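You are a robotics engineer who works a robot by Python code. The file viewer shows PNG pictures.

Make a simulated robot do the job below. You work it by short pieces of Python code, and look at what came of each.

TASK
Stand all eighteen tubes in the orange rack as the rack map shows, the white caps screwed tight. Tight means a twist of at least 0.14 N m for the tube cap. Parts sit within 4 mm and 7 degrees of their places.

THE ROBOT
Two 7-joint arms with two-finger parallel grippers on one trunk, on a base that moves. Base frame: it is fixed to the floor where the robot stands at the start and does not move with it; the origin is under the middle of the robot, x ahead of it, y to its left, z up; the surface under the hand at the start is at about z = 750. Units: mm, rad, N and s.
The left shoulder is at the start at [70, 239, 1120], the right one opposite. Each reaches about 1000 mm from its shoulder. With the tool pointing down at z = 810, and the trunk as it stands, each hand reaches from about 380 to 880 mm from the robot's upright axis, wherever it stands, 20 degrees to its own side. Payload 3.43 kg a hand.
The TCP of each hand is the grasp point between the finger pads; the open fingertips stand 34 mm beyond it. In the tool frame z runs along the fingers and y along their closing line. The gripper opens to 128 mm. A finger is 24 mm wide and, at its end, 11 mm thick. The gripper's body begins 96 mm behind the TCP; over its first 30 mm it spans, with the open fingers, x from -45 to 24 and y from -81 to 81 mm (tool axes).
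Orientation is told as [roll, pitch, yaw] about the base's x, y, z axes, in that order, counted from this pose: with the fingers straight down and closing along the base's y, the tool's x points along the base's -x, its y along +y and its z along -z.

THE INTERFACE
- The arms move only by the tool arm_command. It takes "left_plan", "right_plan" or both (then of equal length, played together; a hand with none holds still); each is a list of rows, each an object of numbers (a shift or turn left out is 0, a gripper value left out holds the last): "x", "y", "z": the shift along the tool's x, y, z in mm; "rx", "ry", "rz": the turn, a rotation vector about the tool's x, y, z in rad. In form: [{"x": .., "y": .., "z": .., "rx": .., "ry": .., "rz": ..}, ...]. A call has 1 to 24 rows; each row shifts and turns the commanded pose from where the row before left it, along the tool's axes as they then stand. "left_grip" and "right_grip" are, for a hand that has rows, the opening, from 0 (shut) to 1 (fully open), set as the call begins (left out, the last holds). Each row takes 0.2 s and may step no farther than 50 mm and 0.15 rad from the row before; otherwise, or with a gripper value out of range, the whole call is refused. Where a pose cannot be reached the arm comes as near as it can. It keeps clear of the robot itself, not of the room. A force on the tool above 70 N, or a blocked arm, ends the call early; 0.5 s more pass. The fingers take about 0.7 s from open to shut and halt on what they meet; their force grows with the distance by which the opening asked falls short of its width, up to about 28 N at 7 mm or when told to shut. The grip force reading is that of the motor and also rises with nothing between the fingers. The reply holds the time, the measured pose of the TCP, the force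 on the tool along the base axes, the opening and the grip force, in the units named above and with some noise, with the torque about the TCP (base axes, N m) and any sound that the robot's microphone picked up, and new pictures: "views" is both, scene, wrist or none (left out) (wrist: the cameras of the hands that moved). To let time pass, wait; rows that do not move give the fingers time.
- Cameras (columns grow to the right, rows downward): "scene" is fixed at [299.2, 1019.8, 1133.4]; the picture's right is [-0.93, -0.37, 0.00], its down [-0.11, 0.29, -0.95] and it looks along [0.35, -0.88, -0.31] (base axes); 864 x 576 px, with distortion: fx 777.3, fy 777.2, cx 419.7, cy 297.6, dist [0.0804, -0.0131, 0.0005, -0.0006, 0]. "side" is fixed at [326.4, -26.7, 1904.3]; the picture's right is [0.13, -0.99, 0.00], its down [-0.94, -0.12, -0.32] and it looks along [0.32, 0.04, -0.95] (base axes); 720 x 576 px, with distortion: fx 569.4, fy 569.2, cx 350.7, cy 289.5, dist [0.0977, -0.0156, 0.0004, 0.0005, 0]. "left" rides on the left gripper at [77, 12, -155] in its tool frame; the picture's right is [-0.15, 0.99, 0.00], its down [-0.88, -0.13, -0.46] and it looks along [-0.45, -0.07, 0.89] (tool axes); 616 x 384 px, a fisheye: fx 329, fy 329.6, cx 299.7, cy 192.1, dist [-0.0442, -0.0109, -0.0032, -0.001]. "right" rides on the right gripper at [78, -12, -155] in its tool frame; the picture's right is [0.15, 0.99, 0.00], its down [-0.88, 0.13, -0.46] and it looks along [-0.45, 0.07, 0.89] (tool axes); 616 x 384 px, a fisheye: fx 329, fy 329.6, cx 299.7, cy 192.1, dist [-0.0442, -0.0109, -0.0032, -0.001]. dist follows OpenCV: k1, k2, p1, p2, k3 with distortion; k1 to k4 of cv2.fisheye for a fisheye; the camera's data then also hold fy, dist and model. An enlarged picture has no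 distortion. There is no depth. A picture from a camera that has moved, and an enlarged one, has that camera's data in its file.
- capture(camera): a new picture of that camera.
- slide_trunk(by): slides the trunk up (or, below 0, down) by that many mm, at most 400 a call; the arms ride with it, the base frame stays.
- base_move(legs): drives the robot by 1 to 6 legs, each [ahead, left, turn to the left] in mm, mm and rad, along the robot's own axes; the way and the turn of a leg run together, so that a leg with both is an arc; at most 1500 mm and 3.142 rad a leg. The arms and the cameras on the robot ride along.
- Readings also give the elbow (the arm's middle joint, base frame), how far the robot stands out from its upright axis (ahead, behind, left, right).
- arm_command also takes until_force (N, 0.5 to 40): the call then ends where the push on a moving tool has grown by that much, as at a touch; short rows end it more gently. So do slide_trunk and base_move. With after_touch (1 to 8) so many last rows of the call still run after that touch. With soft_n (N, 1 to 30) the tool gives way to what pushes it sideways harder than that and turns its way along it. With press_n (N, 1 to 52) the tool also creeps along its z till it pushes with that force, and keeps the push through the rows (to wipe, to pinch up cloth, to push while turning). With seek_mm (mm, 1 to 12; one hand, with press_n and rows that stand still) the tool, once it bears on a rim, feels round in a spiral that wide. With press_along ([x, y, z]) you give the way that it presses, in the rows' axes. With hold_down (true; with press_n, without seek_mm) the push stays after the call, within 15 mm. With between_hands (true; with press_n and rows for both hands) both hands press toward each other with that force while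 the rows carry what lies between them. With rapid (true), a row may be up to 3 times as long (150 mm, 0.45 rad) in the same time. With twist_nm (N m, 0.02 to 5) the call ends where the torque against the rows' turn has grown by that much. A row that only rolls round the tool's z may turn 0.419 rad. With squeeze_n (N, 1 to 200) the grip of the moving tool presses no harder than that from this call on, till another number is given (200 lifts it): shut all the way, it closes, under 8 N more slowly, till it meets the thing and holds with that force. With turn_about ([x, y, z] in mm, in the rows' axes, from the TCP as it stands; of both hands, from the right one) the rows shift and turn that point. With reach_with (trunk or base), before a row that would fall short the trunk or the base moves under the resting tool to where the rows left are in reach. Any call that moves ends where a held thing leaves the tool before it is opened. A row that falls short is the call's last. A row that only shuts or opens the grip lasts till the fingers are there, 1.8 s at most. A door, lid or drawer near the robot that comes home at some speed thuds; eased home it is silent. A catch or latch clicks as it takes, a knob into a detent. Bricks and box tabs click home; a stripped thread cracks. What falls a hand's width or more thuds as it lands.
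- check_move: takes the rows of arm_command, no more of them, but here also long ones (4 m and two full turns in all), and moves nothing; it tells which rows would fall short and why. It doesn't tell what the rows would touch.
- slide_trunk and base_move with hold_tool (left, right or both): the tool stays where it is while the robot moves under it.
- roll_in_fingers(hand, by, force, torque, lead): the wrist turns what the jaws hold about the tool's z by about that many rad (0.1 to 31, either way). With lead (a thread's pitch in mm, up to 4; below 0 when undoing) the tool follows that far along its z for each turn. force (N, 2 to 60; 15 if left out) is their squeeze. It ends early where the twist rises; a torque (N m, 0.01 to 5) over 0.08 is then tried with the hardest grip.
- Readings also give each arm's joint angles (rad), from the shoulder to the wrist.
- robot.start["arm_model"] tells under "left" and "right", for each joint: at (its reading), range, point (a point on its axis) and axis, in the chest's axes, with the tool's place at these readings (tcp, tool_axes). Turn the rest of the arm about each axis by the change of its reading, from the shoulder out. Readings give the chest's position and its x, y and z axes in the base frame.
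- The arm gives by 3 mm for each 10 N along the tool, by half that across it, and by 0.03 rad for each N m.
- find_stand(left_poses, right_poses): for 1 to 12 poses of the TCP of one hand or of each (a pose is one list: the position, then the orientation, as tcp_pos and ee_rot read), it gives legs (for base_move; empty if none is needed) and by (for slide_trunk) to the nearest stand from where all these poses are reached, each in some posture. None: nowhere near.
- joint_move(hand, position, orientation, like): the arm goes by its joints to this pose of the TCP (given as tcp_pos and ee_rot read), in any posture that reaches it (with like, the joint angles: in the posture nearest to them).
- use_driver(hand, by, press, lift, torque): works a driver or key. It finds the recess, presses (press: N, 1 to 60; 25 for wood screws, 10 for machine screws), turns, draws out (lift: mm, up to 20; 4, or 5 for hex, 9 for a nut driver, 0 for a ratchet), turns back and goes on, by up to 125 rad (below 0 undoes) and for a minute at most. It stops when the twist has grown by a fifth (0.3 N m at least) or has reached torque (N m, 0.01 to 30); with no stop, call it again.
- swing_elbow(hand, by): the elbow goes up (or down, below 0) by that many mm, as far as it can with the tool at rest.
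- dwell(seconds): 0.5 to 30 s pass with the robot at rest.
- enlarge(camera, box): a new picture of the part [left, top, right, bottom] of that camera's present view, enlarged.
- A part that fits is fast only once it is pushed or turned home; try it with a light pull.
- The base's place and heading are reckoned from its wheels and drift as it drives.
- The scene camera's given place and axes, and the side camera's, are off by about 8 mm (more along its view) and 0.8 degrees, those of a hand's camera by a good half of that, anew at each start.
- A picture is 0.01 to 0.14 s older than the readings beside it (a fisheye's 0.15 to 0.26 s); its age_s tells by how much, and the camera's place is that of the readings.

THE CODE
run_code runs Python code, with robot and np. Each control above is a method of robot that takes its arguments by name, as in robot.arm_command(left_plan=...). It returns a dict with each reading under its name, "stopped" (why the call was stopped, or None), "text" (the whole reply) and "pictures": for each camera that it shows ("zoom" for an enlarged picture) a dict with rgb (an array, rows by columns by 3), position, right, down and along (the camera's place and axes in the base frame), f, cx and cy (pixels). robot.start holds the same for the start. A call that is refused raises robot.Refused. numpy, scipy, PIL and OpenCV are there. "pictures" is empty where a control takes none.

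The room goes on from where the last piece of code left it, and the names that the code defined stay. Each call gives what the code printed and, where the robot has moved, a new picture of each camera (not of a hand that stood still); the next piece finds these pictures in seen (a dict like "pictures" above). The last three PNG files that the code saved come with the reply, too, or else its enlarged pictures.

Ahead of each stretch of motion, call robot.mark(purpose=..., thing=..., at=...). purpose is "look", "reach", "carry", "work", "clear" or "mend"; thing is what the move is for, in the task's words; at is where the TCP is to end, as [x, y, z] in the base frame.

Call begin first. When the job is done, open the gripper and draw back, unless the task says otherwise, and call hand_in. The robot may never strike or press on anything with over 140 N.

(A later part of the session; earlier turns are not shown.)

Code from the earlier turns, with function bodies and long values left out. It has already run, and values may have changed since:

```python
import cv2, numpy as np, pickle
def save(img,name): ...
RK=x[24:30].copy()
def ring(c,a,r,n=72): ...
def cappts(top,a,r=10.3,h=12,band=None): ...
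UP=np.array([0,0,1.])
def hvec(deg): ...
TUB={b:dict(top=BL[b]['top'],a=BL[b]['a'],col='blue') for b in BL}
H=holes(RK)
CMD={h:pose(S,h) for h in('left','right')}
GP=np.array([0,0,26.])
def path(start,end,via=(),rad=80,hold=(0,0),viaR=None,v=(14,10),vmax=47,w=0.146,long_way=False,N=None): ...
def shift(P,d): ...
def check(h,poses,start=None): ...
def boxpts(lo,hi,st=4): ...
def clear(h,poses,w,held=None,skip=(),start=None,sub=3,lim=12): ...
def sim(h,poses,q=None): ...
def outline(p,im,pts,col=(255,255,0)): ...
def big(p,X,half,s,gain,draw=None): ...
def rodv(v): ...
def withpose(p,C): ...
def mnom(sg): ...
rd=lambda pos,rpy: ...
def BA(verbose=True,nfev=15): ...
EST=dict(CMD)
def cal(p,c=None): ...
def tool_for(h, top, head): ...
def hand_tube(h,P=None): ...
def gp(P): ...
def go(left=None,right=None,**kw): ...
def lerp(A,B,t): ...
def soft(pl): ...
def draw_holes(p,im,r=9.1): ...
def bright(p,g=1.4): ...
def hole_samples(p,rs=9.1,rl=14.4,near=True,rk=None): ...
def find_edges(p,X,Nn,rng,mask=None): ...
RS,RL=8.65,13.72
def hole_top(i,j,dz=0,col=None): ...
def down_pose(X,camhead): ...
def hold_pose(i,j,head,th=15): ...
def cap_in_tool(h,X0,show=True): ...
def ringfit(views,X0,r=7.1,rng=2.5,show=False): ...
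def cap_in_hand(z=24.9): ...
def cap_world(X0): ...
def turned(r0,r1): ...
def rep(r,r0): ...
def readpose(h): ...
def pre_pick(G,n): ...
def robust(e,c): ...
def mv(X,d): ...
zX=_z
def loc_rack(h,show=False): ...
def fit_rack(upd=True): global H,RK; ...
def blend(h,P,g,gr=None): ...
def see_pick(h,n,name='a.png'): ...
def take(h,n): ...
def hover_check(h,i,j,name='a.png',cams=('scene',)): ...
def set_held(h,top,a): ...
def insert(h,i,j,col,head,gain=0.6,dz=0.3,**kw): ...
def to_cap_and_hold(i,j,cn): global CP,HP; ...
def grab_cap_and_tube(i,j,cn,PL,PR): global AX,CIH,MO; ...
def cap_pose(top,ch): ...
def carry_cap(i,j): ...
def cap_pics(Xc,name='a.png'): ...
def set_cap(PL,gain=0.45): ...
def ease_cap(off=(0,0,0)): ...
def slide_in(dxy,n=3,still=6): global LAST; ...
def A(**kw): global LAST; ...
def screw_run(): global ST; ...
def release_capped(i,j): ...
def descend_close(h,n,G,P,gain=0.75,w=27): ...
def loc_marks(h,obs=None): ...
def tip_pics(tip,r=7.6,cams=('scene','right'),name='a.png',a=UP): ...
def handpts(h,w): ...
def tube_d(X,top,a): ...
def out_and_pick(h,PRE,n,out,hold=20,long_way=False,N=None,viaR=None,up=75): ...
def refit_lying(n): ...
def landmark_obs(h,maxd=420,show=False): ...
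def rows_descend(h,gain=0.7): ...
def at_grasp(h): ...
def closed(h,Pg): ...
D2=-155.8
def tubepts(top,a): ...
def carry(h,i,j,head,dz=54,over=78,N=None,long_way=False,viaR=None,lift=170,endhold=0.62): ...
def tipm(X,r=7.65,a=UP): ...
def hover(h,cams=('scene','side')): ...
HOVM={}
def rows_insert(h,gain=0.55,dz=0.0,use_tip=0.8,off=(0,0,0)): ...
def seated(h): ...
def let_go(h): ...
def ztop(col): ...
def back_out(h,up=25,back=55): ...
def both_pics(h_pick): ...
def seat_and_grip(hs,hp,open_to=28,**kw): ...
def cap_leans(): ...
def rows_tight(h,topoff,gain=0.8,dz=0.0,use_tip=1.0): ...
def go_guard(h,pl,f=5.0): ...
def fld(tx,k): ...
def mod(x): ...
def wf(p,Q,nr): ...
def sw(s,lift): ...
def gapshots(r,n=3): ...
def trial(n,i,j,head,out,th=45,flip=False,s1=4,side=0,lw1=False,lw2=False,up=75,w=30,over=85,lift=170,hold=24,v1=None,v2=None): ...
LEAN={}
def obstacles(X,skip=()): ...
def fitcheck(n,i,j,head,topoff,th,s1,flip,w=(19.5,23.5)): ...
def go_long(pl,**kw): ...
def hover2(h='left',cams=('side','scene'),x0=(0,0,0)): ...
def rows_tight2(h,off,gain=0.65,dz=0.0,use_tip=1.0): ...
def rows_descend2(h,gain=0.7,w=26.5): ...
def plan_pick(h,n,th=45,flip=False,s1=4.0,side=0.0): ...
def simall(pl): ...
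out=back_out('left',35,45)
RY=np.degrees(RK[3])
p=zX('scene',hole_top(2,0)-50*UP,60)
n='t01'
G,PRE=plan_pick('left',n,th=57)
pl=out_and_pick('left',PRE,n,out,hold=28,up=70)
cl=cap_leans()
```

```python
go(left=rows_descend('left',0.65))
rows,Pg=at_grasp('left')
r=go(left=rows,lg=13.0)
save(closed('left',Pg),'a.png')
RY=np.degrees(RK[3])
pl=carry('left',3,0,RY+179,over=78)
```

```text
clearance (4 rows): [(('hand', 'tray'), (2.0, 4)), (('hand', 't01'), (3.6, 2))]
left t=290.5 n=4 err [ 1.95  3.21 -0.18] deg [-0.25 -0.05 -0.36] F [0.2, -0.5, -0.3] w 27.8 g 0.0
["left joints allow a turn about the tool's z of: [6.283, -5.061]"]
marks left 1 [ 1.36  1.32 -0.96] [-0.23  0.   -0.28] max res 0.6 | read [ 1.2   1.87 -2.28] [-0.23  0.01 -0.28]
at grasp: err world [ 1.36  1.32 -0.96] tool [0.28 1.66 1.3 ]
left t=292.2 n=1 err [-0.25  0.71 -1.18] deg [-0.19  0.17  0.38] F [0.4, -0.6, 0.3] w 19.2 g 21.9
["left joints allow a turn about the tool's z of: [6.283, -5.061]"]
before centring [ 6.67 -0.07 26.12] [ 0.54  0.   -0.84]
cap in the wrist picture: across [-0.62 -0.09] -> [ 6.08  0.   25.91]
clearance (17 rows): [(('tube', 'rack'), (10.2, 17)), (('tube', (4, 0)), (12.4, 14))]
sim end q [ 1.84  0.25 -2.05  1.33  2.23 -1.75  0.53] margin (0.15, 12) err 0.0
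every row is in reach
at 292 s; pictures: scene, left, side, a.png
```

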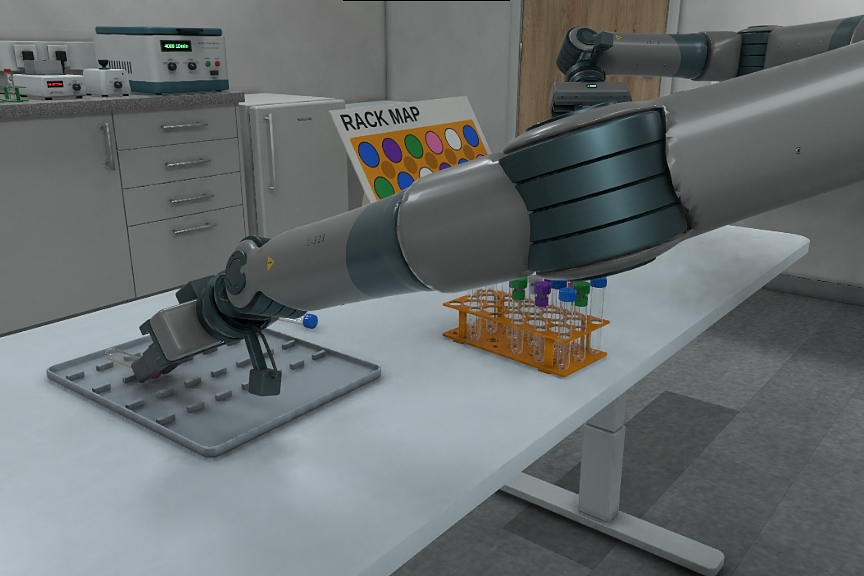

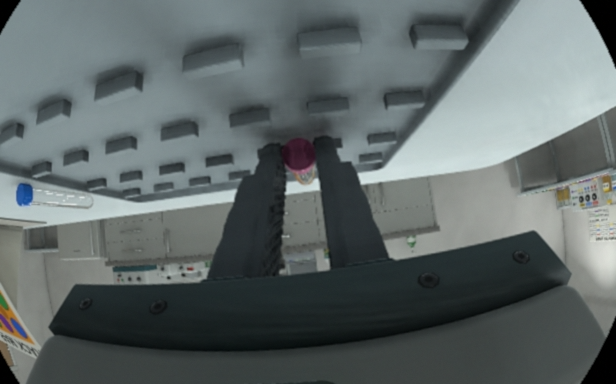

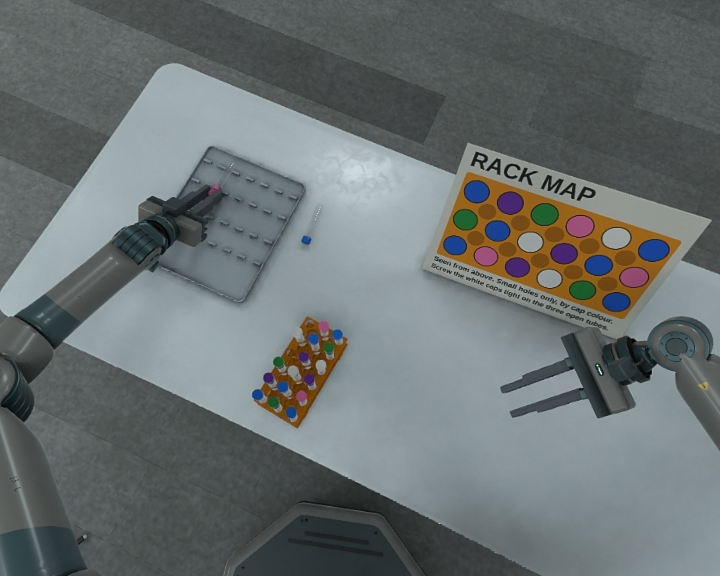

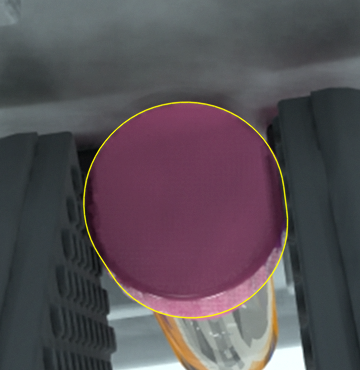

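```python
pl=carry('left',3,0,RY+179,over=86)
robot.mark(purpose='carry',thing='pink tube',at=(pl[-1][0]-54*UP).round(0).tolist())
go(left=pl); hover('left')
```

```text
clearance (17 rows): [(('tube', 'rack'), (10.2, 17)), (('tube', (4, 0)), (13.3, 14))]
sim end q [ 1.84  0.25 -2.05  1.33  2.24 -1.75  0.53] margin (0.15, 12) err 0.0
every row is in reach
left t=296.8 n=17 err [-1.76  0.33 -0.31] deg [ 0.01  0.03 -0.08] F [0.4, -0.9, -0.4] w 19.2 g 22.6
["left joints allow a turn about the tool's z of: [3.665, -2.618]"]
rack shift ('side',) [-0.16 -0.08] deg 0.01 n 80 med 0.20
loc left [-2.   -1.93 -0.73] [-0.04  0.05 -0.01] n 30 med 0.15 | read [-2.07 -1.32 -0.8 ] [-0.01  0.06 -0.  ]
top - hole [-1.97 -1.93] tip - hole: model [-2.05 -2.01] seen [-3.73 -2.43] in-hand shift [-1.38 -1.05]
at 297 s; pictures: scene, left, side, hov.png
```

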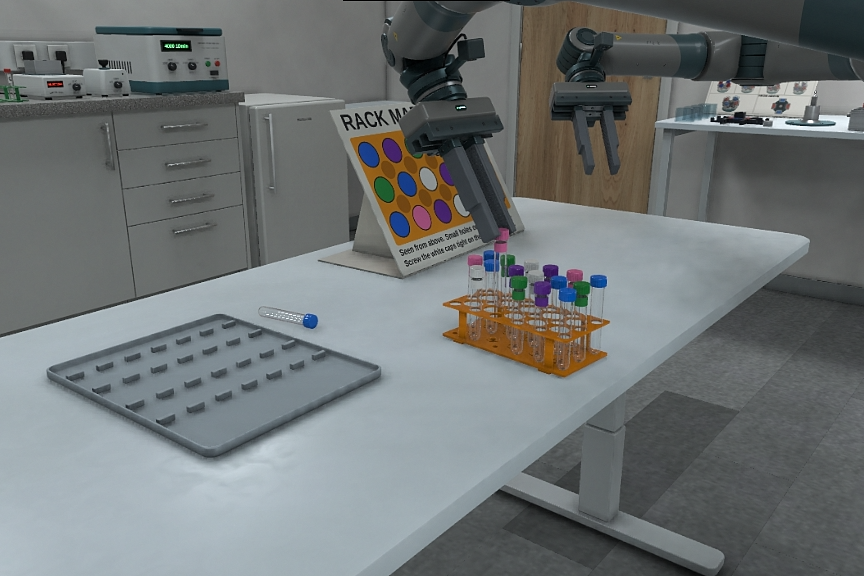

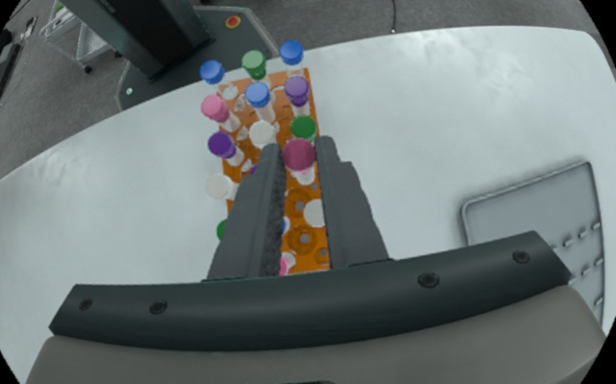

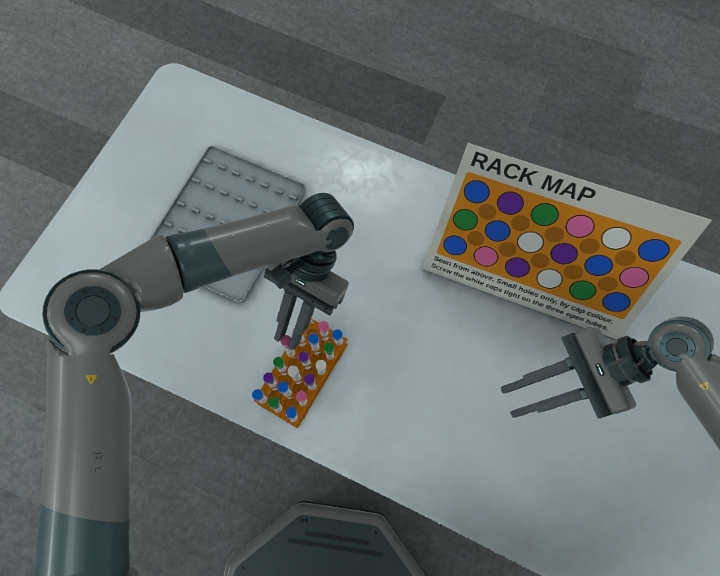

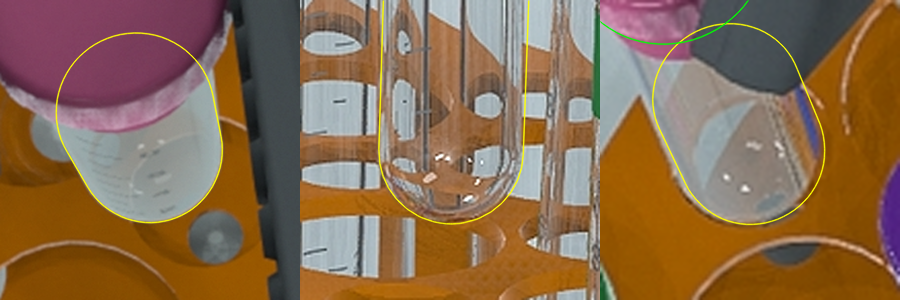

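```python
tw=HOVM['left'][2].copy()
hover2(x0=tw-HOVM['left'][1]); ts=HOVM['left'][2]; print(tw-H[3,0],ts-H[3,0])
```

```text
tip shift [-1.66  0.16  0.4 ] tip - hole [-3.71 -1.85] top - hole [-1.97 -1.93]
[-3.73 -2.43 17.6 ] [-3.71 -1.85 18.  ]
at 297 s; pictures: hov.png
```

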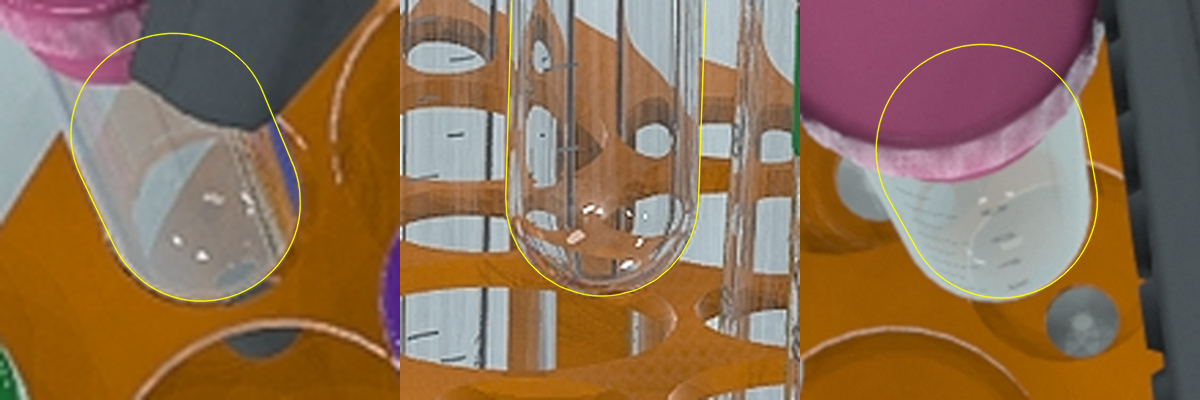

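```python
d_=np.array([0,0.5,0]); EST['left']=shift(EST['left'],d_); top,tip,_=HOVM['left']; HOVM['left']=(top+d_,tip+d_,tw+d_)
pl=rows_tight2('left',(-0.2,1.5),gain=0.62,dz=0.0)
go_guard('left',pl,7.0); seated('left')
top,a=hand_tube('left'); u=hvec(np.degrees(RK[3])); vL=np.cross(UP,u); print('top offset along/left',(top-H[3,0])@u,(top-H[3,0])@vL)
p=zX('left',top,75); save(bright(p,1.3),'a.png')
p=zX('scene',top-50*UP,60); im=bright(p,1.3); outline(p,im,tipm(np.r_[H[3,0,:2],761.55])); save(im,'b.png')
```

```text
clearance (12 rows): [(('hand', (4, 0)), (3.8, 12)), (('hand', (3, 1)), (5.3, 12))]
left t=299.6 n=12 err [-0.57  1.18  0.47] deg [-0.16  0.03  0.16] F [0.1, 1.3, 0.5] w 19.2 g 22.3
["left joints allow a turn about the tool's z of: [3.665, -2.618]"]
rack shift ('side',) [ 0.19 -0.13] deg 0.16 n 63 med 0.23
loc left [-0.16 -0.19 -0.3 ] [-0.02  0.03  0.22] n 14 med 0.09 | read [-0.22  0.04 -0.41] [-0.02  0.04  0.23]
top - seat [-0.06  1.18 -0.29] F [0.1, 1.3, 0.5] T [0.0, 0.01, 0.01]
top offset along/left -0.49789851511225486 1.068027275968695
at 300 s; pictures: scene, left, side, a.png, b.png
```

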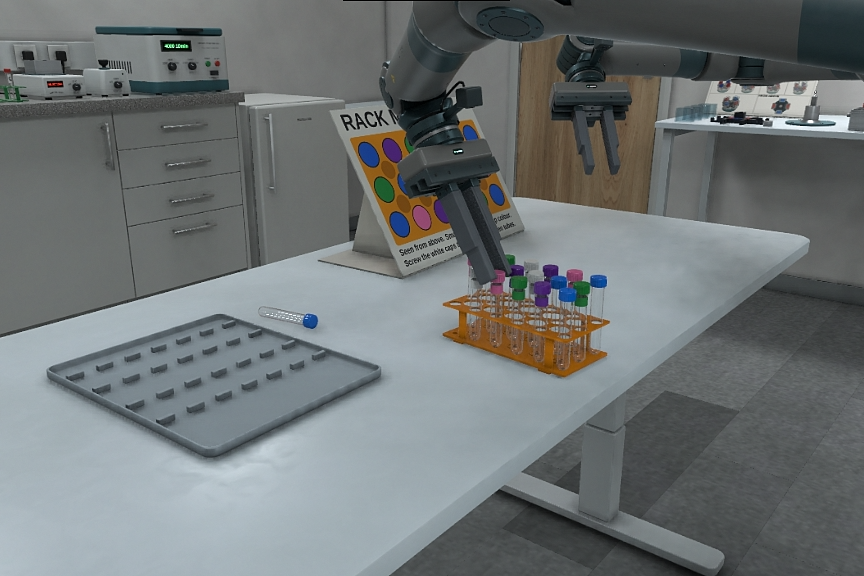

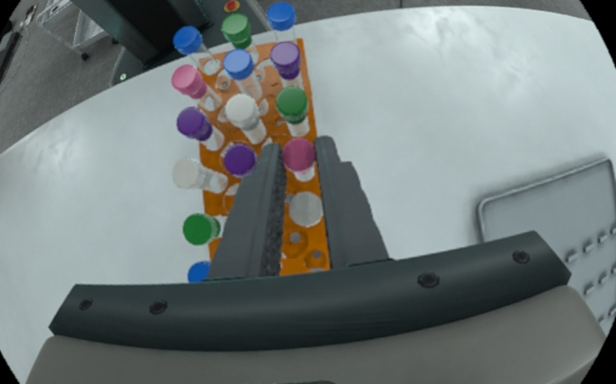

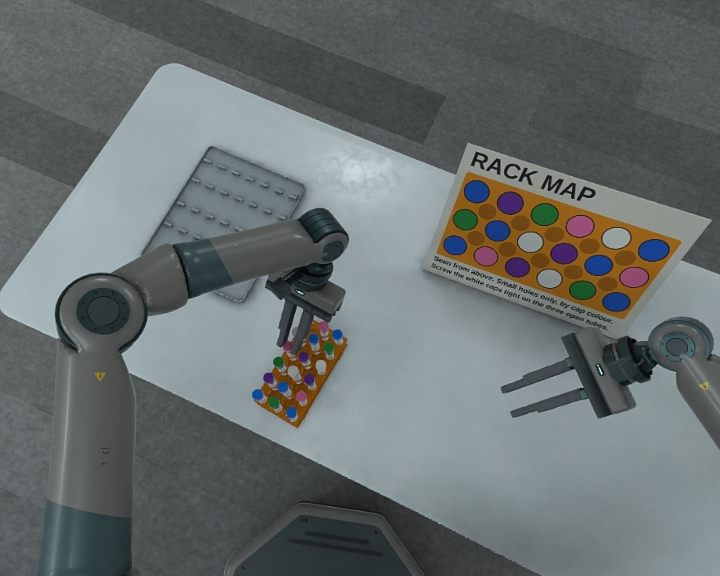

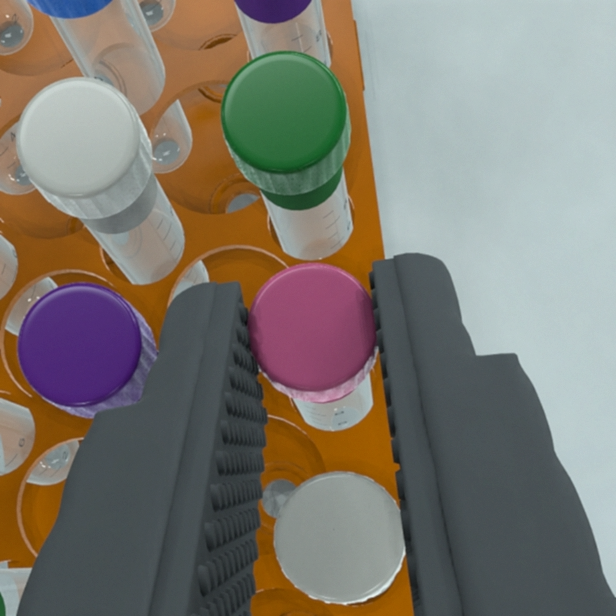

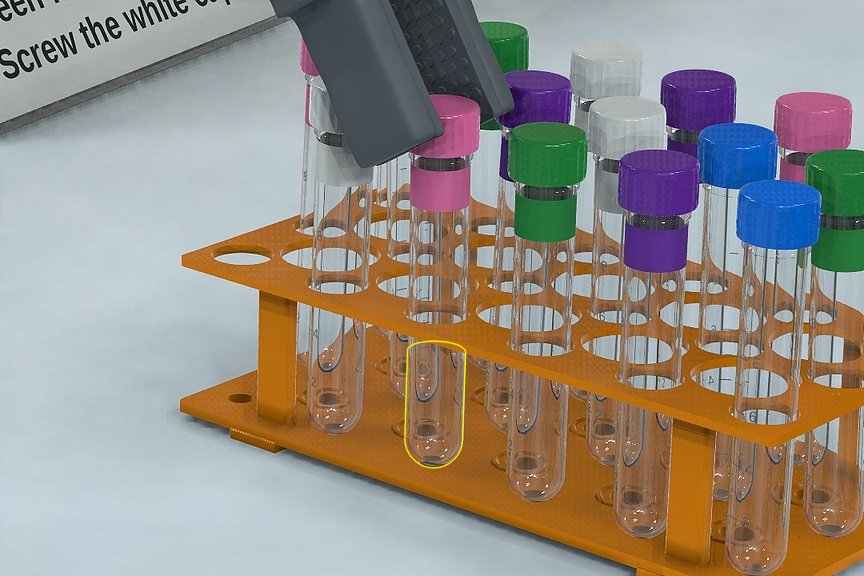

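```python
robot.mark(purpose='clear',thing='pink tube',at=CMD['left'][0].round(0).tolist())
r=go(left=[shift(CMD['left'],0.4*vL)],lg=22.4); let_go('left'); LEAN[3,0]=(-0.5*u+1.1*vL)[:2]
p=zX('scene',hole_top(3,0)-50*UP,60); save(bright(p,1.3),'b.png')
out=back_out('left',55,15)
for th,head in ((45,D2+3),(49,D2),(52,D2)):
    print('---',th,head); trial('b3',5,0,head,out,th=th,w=23,over=76,hold=28,up=110); fitcheck('b3',5,0,head,0,th,4,False,w=(19.5,33))
```

```text
left t=300.1 n=1 err [-0.37 -1.24  0.56] deg [-0.04  0.04  0.15] F [0.0, -0.7, 1.1] w 23.1 g 0.1
["left joints allow a turn about the tool's z of: [3.665, -2.618]"]
--- 45 -152.8
clearance (14 rows): [(('hand', (3, 0)), (0.9, 1)), (('hand', (3, 1)), (3.5, 1)), (('hand', (4, 0)), (6.9, 1)), (('hand', (4, 1)), (10.4, 1)), (('hand', 'b3'), (12.0, 14))]
sim end q [ 1.55  0.51 -2.    1.54  0.73 -0.77  1.36] margin (0.3, 0) err 0.0
before centring [ 9.45  0.   25.8 ] [ 0.71 -0.   -0.71]
clearance (16 rows): [(('tube', 'rack'), (10.2, 16))]
sim end q [ 1.62  0.3  -1.83  0.86  2.44 -1.84  1.06] margin (0.11, 11) err 0.0
clearance (1 rows): [(('hand', (4, 0)), (7.1, 1))]
-152.8 0 45 4 [{}, {(4, 0): 5.6}] pick {'table': 2.2}
--- 49 -155.8
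clearance (14 rows): [(('hand', (3, 0)), (0.9, 1)), (('hand', (3, 1)), (3.5, 1)), (('hand', (4, 0)), (7.0, 1)), (('hand', (4, 1)), (10.5, 1))]
sim end q [ 1.52  0.53 -1.98  1.58  0.58 -0.78  1.45] margin (0.3, 0) err 0.0
before centring [ 8.89 -0.   26.  ] [ 0.66  0.   -0.75]
clearance (16 rows): [(('tube', 'rack'), (10.2, 16))]
sim end q [ 1.65  0.29 -1.85  0.91  2.4  -1.8   1.04] margin (0.14, 11) err 0.0
clearance (1 rows): [(('hand', (4, 0)), (8.0, 1))]
-155.8 0 49 4 [{}, {}] pick {'table': 2.2}
--- 52 -155.8
clearance (15 rows): [(('hand', (3, 0)), (0.9, 1)), (('hand', (3, 1)), (3.5, 1)), (('hand', (4, 0)), (6.9, 1)), (('hand', (4, 1)), (10.4, 1))]
sim end q [ 1.49  0.55 -1.96  1.6   0.47 -0.8   1.51] margin (0.3, 0) err 0.0
before centring [ 8.47  0.   26.17] [ 0.62  0.   -0.79]
clearance (16 rows): [(('tube', 'rack'), (10.2, 16))]
sim end q [ 1.67  0.32 -1.85  0.98  2.36 -1.76  1.07] margin (0.19, 11) err 0.0
clearance (1 rows): [(('hand', (4, 0)), (8.0, 1))]
-155.8 0 52 4 [{}, {}] pick {'table': 2.2}
at 300 s; pictures: scene, left, side, b.png
```

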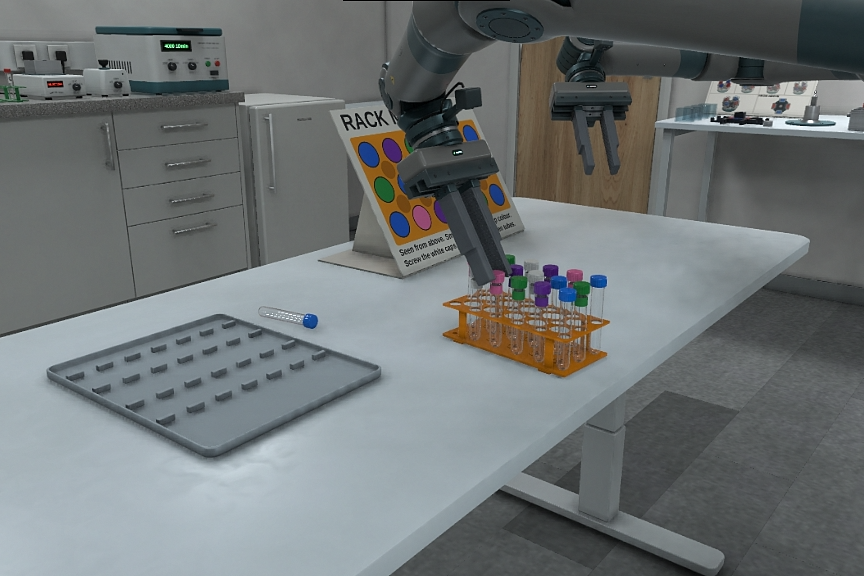

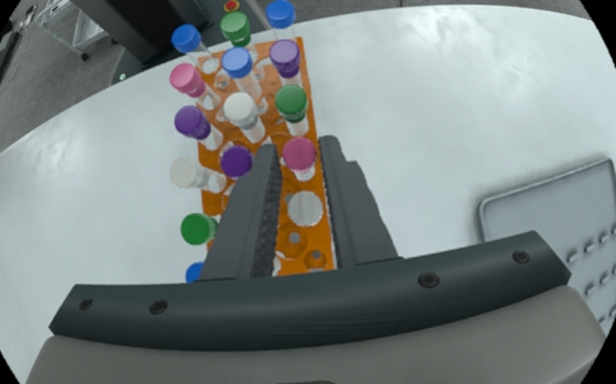

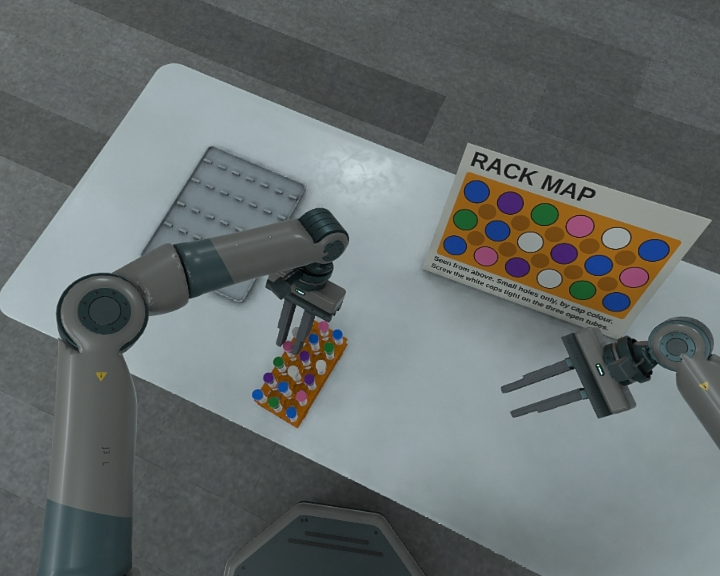

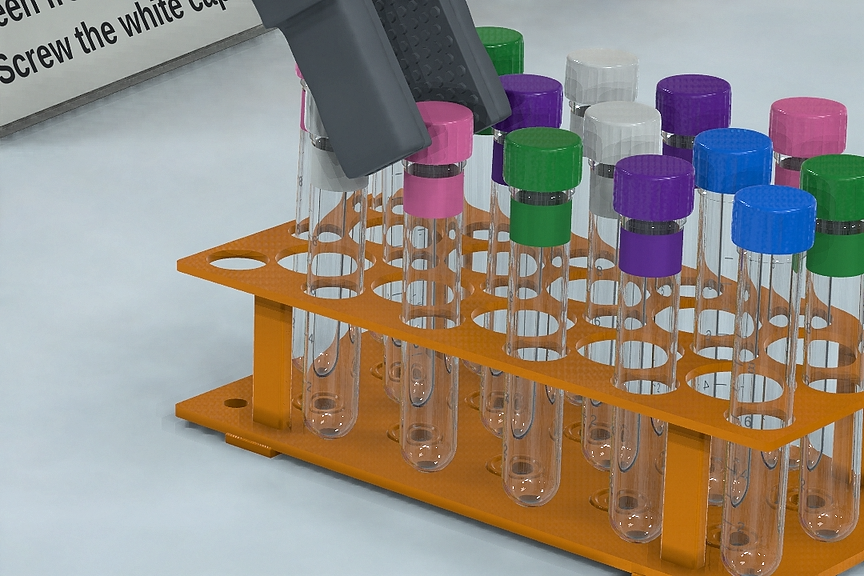

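```python
n='b3'; G,PRE=plan_pick('left',n,th=49)
pl=out_and_pick('left',PRE,n,out,hold=28,up=110); clear('left',pl,23); sim('left',pl+[G]); print(check('left',pl+[G]))
HB=np.vstack([boxpts([-45,-81,-160],[24,81,-96],12),boxpts([-50,-50,-290],[50,50,-160],20),boxpts([57,-8,-185],[102,32,-140],10)])
mins=[min(obstacles(HB@R_.T+p0_).items(),key=lambda kv:kv[1]) for p0_,R_ in pl+[G]]; print([(k,round(float(v))) for k,v in mins])
assert min(v for k,v in mins)>20
robot.mark(purpose='reach',thing='blue tube',at=G[0].round(0).tolist())
go(left=pl)
EST['left']=loc_marks('left'); see_pick('left',n)
p=zX('scene',hole_top(3,1)-50*UP,110); save(bright(p,1.3),'b.png')
```

```text
clearance (14 rows): [(('hand', (3, 0)), (0.9, 1)), (('hand', (3, 1)), (3.5, 1)), (('hand', (4, 0)), (7.0, 1)), (('hand', (4, 1)), (10.5, 1))]
sim end q [ 1.52  0.53 -1.98  1.58  0.58 -0.78  1.45] margin (0.3, 0) err 0.0
every row is in reach
[((5, 1), 100), ((5, 1), 138), ((5, 1), 165), ((5, 1), 176), ((5, 1), 175), ((5, 1), 169), ((5, 1), 160), ((5, 1), 146), ((5, 1), 127), ((4, 0), 88), ((4, 0), 55), ((4, 0), 45), ((4, 0), 41), ((4, 0), 41), ((4, 0), 33)]
left t=303.3 n=14 err [-1.29 -0.56  0.16] deg [-0.07  0.03 -0.17] F [0.4, 0.1, -0.9] w 23.1 g 0.0
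["left joints allow a turn about the tool's z of: [5.061, -3.316]"]
marks left 1 [-0.72 -0.49 -0.34] [-0.11 -0.   -0.1 ] max res 2.1 | read [-1.1  -0.69 -0.93] [-0.11 -0.   -0.1 ]
tube top in tool [16.56  0.74 50.16]
at 303 s; pictures: scene, left, side, a.png, b.png
```

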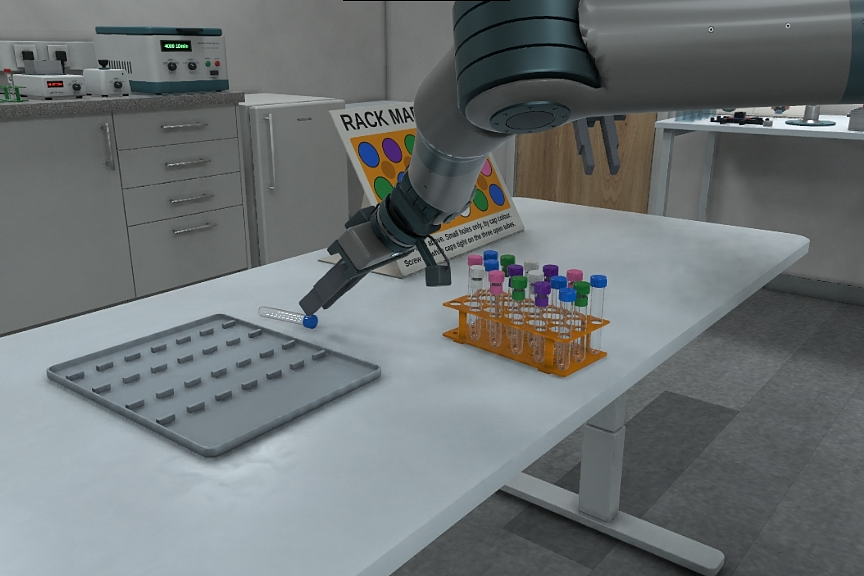

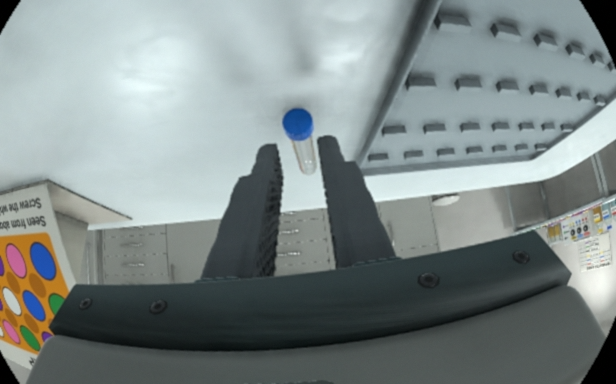

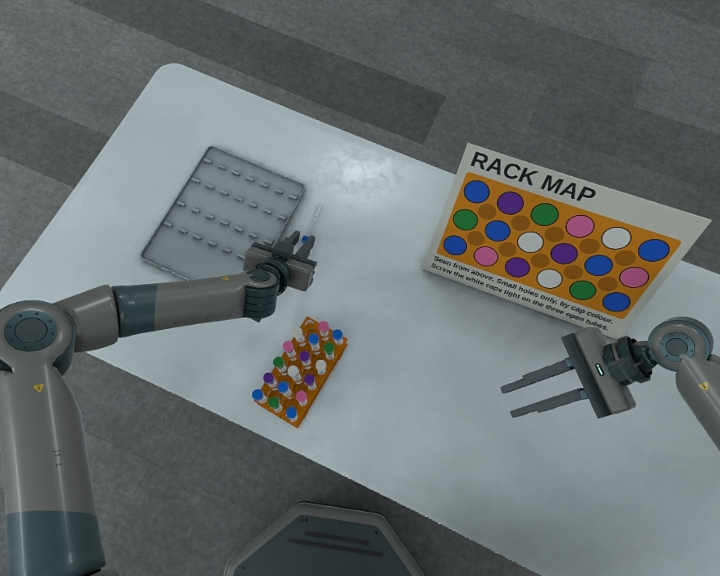

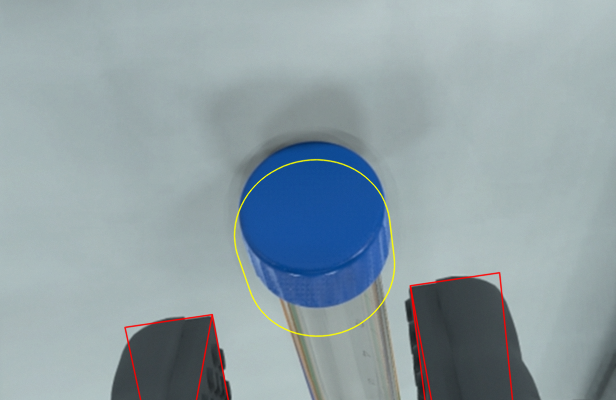

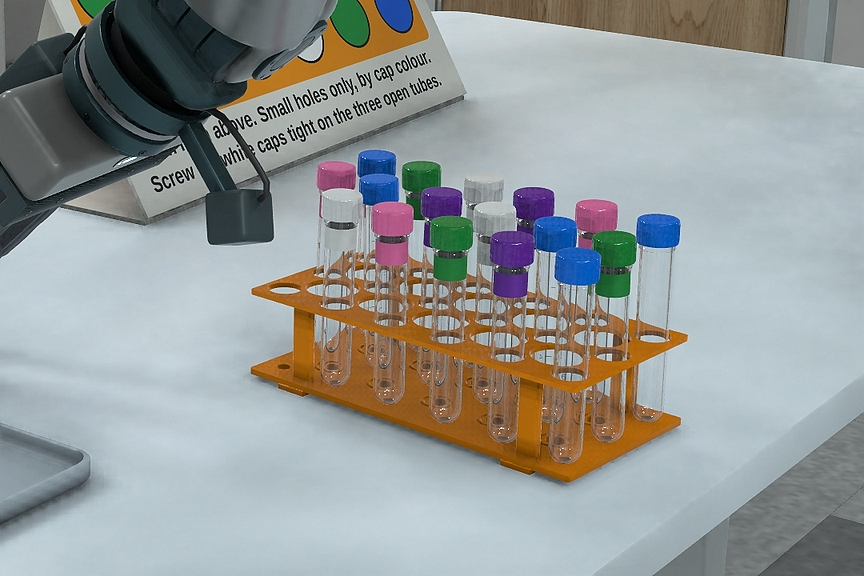

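```python
t=TUB['b3']; ims=[]
for c in ('scene','side'):
    p=zX(c,t['top']-20*t['a'],55); im=bright(p,1.3); outline(p,im,cappts(t['top'],t['a'],9.75,11.5)); outline(p,im,tipm(t['top']-93*t['a'],a=t['a'])); 
    P=EST['left']
    for s in (-1,1):
        b=boxpts([-12,12.3,10],[12,23.5,34],20); b[:,1]*=s; outline(p,im,b@P[1].T+P[0],(255,0,0))
    save(im,c+'_b3.png')
```

```text
at 303 s; pictures: scene_b3.png, side_b3.png
```

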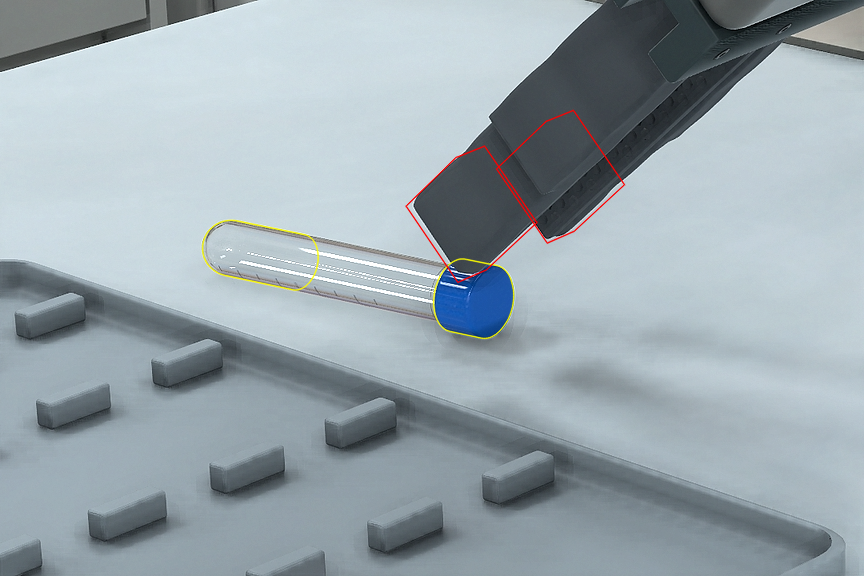

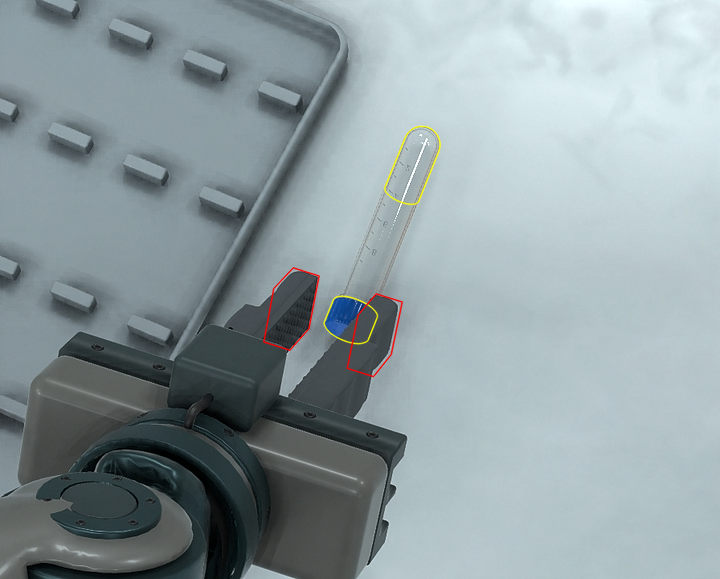

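```python
go(left=rows_descend('left',0.6),lg=29)
rows,Pg=at_grasp('left')
r=go(left=rows,lg=0)
save(closed('left',Pg),'a.png')
pl=carry('left',5,0,D2+2,over=76)
mins=[min(obstacles(HB@R_.T+p0_).items(),key=lambda kv:kv[1]) for p0_,R_ in pl]; print([(k,round(float(v))) for k,v in mins])
```

```text
clearance (4 rows): [(('hand', 'b3'), (1.4, 2)), (('hand', 'table'), (2.2, 4))]
left t=304.3 n=4 err [-0.37 -0.02  1.39] deg [-0.02  0.08 -0.13] F [0.3, 1.1, 0.3] w 28.7 g 0.1
["left joints allow a turn about the tool's z of: [5.061, -3.316]"]
marks left 1 [ 0.2  -0.53  1.58] [-0.01  0.07 -0.11] max res 0.9 | read [-0.6  -0.83  0.02] [-0.01  0.07 -0.11]
at grasp: err world [ 0.2  -0.53  1.58] tool [-1.37 -0.48 -0.85]
left t=304.8 n=1 err [ 0.93 -0.12  1.09] deg [0.01 0.07 0.26] F [-0.4, 0.6, 0.3] w 18.8 g 27.9
["left joints allow a turn about the tool's z of: [5.061, -3.316]"]
before centring [ 9.1   0.62 25.59] [ 0.66  0.   -0.75]
cap in the wrist picture: across [-0.2  -0.12] -> [ 8.91  0.   25.52]
clearance (16 rows): [(('tube', 'rack'), (10.2, 16))]
sim end q [ 1.65  0.31 -1.85  0.93  2.41 -1.78  1.07] margin (0.17, 11) err 0.0
every row is in reach
[((4, 0), 45), ((4, 0), 60), ((4, 0), 93), ((4, 0), 137), ((4, 0), 179), ('map', 187), ('map', 188), ('map', 189), ('map', 189), ('map', 190), ('map', 192), ('map', 193), ('map', 186), ((4, 0), 179), ((4, 0), 173), ((4, 0), 171)]
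at 305 s; pictures: scene, left, side, a.png
```

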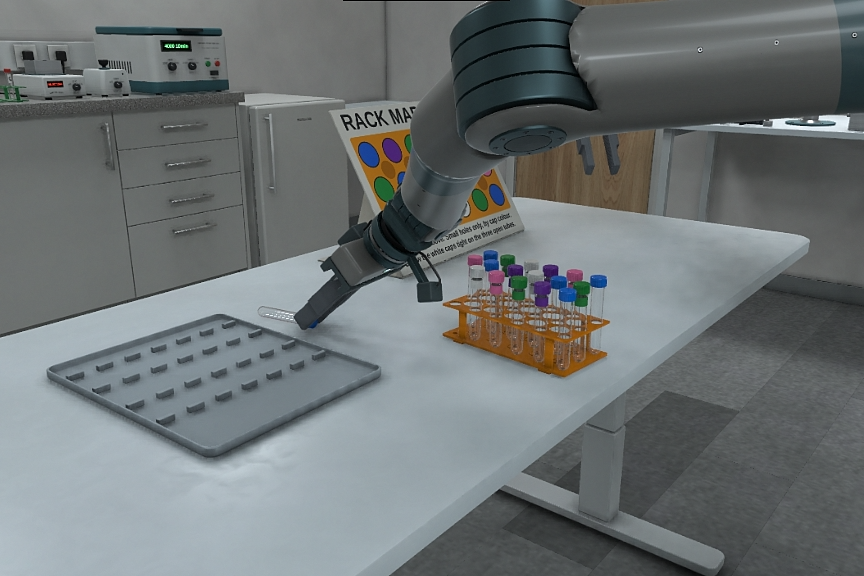

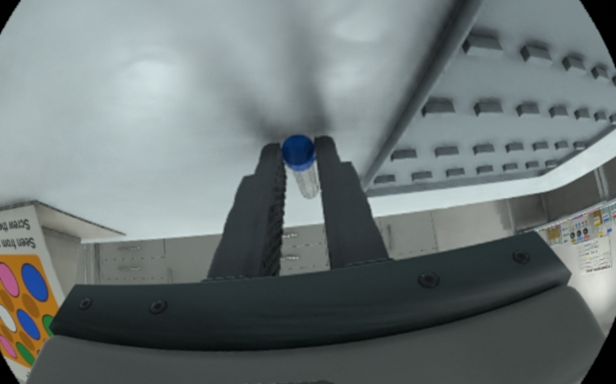

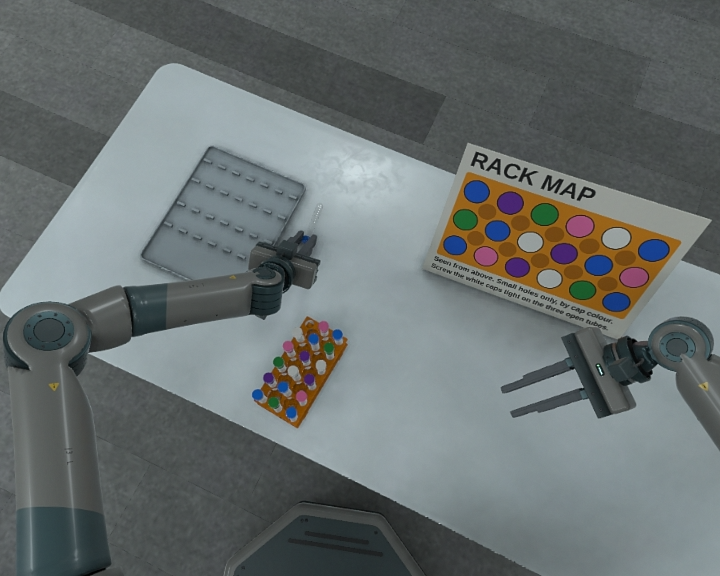

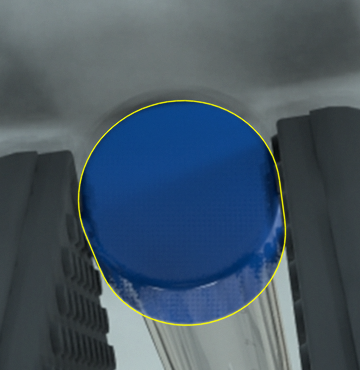

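```python
robot.mark(purpose='carry',thing='blue tube',at=(pl[-1][0]-54*UP).round(0).tolist())
go(left=pl); hover('left')
```

```text
left t=308.4 n=16 err [1.16 0.08 0.4 ] deg [0.06 0.07 0.08] F [0.1, 0.9, 0.4] w 18.8 g 28.1
["left joints allow a turn about the tool's z of: [4.189, -2.094]"]
rack shift ('side',) [-0.15 -0.18] deg -0.06 n 82 med 0.21
loc left [ 1.15 -0.9  -0.48] [0.08 0.05 0.18] n 3 med 0.18 | read [ 1.41 -0.98 -0.58] [0.12 0.06 0.2 ]
top - hole [ 1.22 -0.67] tip - hole: model [ 1.14 -0.54] seen [0.98 0.03] in-hand shift [0.1  0.58]
at 308 s; pictures: scene, left, side, hov.png
```

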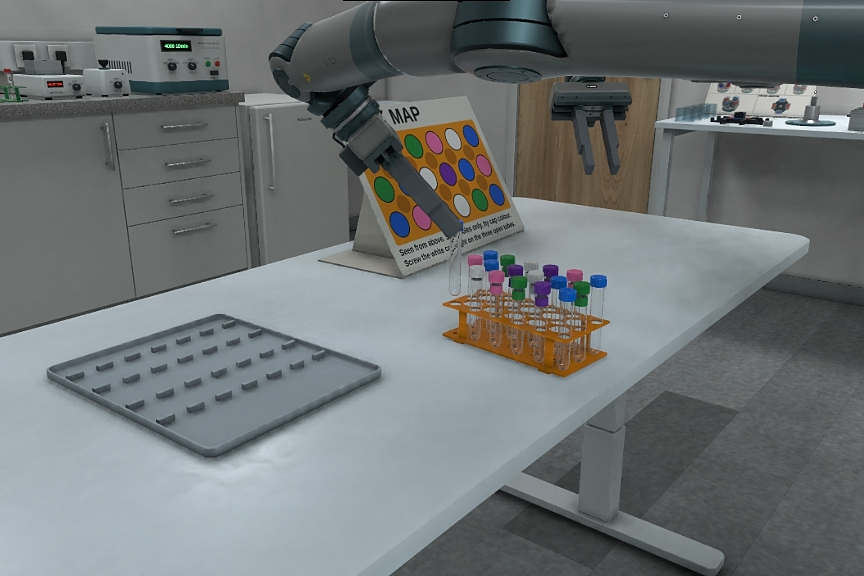

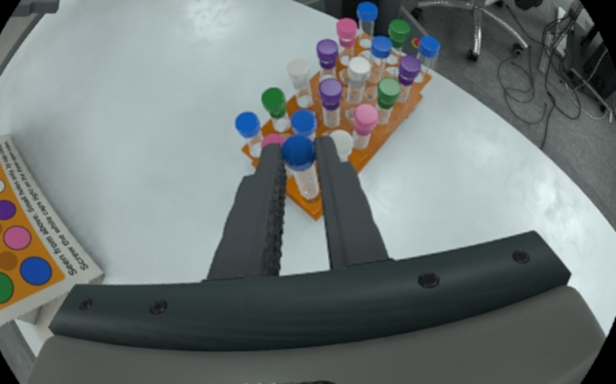

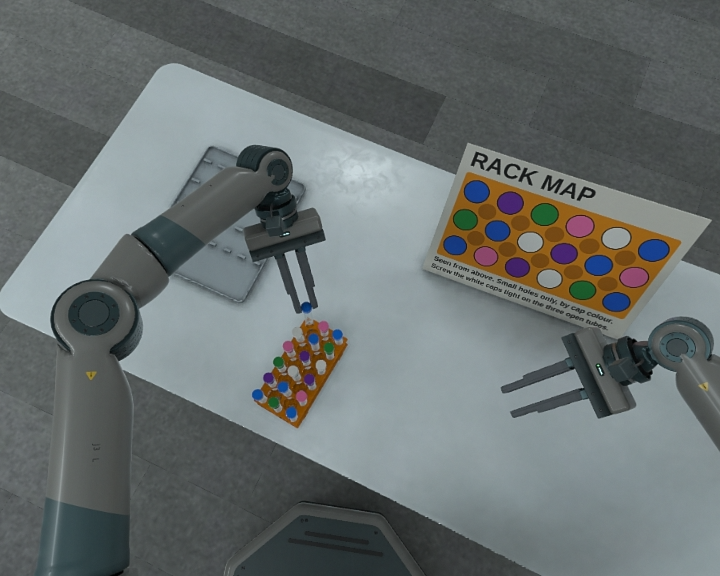

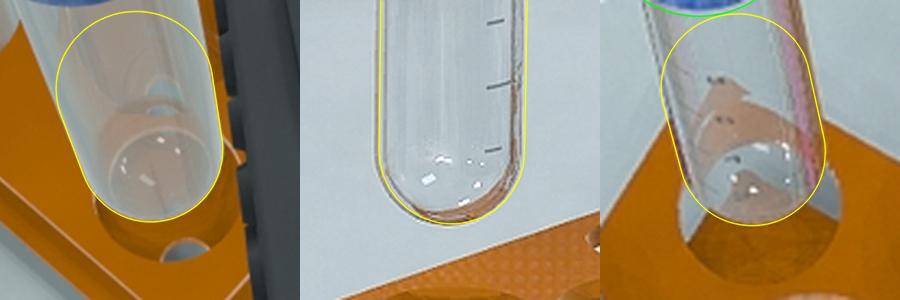

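```python
ims=[]
for c in ('left','scene','side'):
    q=zX(c,H[5,0],40); s=q['f']/((H[5,0]-q['position'])@q['along']); half=int(16*s); q=big(q,H[5,0],half,200/half,1.3); im=q['rgb']; outline(q,im,ring(H[5,0],UP,RS),(0,255,0)); ims.append(cv2.resize(im,(400,400)))
save(np.hstack(ims),'a.png')
```

```text
at 308 s; pictures: a.png
```

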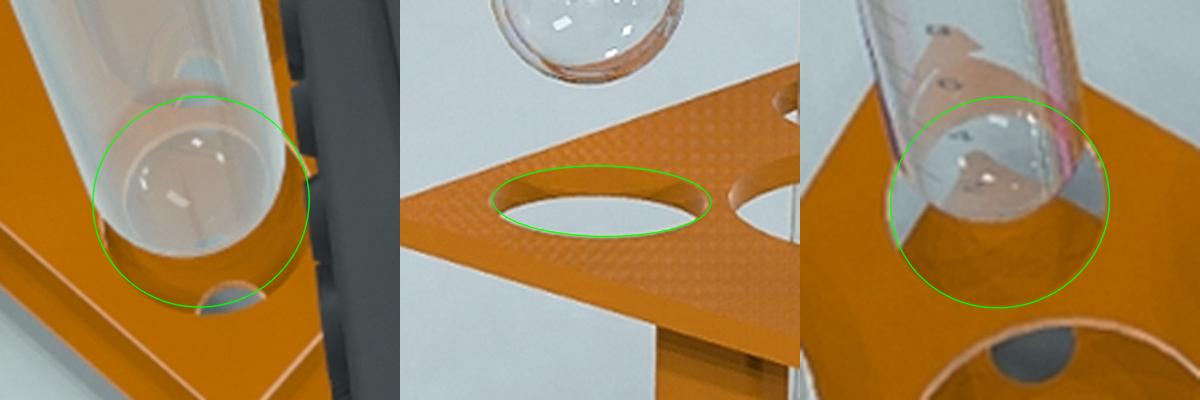

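```python
go(left=rows_insert('left',gain=0.6,use_tip=1.0,dz=0.3,off=(0.1,0.2,0))); seated('left')
robot.mark(purpose='clear',thing='blue tube',at=CMD['left'][0].round(0).tolist())
r=go(left=[CMD['left']],lg=30); let_go('left')
p=zX('scene',hole_top(5,0)-50*UP,60); save(bright(p,1.3),'b.png')
g0=gp(CMD['left']); R_=CMD['left'][1]
ax=np.cross(R_[:,2],-UP); Re=rodv(ax/np.linalg.norm(ax)*np.radians(22))@R_
END=(np.array([640,270,975.])-Re@GP,Re)
pl=soft(path(CMD['left'],END,via=[g0+back_out('left',45,35)],rad=[(45,90)],hold=(28,10),v=(10,4)))
clear('left',pl,30); sim('left',pl); print(check('left',pl))
```

```text
clearance (7 rows): [(('hand', (4, 0)), (6.3, 7))]
left t=310.0 n=7 err [0.97 0.23 0.73] deg [-0.06  0.06  0.1 ] F [0.0, 0.0, 2.9] w 18.8 g 28.4
["left joints allow a turn about the tool's z of: [4.189, -2.094]"]
rack shift ('side',) [ 0.12 -0.17] deg 0.14 n 64 med 0.20
loc left [ 0.43 -0.28 -0.18] [-0.    0.06  0.07] n 5 med 0.11 | read [ 0.57 -0.15 -0.3 ] [0.   0.08 0.07]
top - seat [ 0.32 -0.17  0.14] F [0.0, 0.0, 2.9] T [-0.03, 0.03, 0.0]
left t=310.9 n=1 err [-0.46  0.71 -0.22] deg [0.05 0.1  0.03] F [0.3, -0.2, -0.4] w 29.9 g 0.0
["left joints allow a turn about the tool's z of: [4.189, -2.094]"]
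clearance (8 rows): [(('hand', (5, 0)), (5.0, 1)), (('hand', (4, 0)), (8.1, 1))]
sim end q [ 1.92  0.62 -1.94  1.27  2.17 -1.68  1.03] margin (0.22, 1) err 0.0
every row is in reach
at 311 s; pictures: scene, left, side, b.png
```

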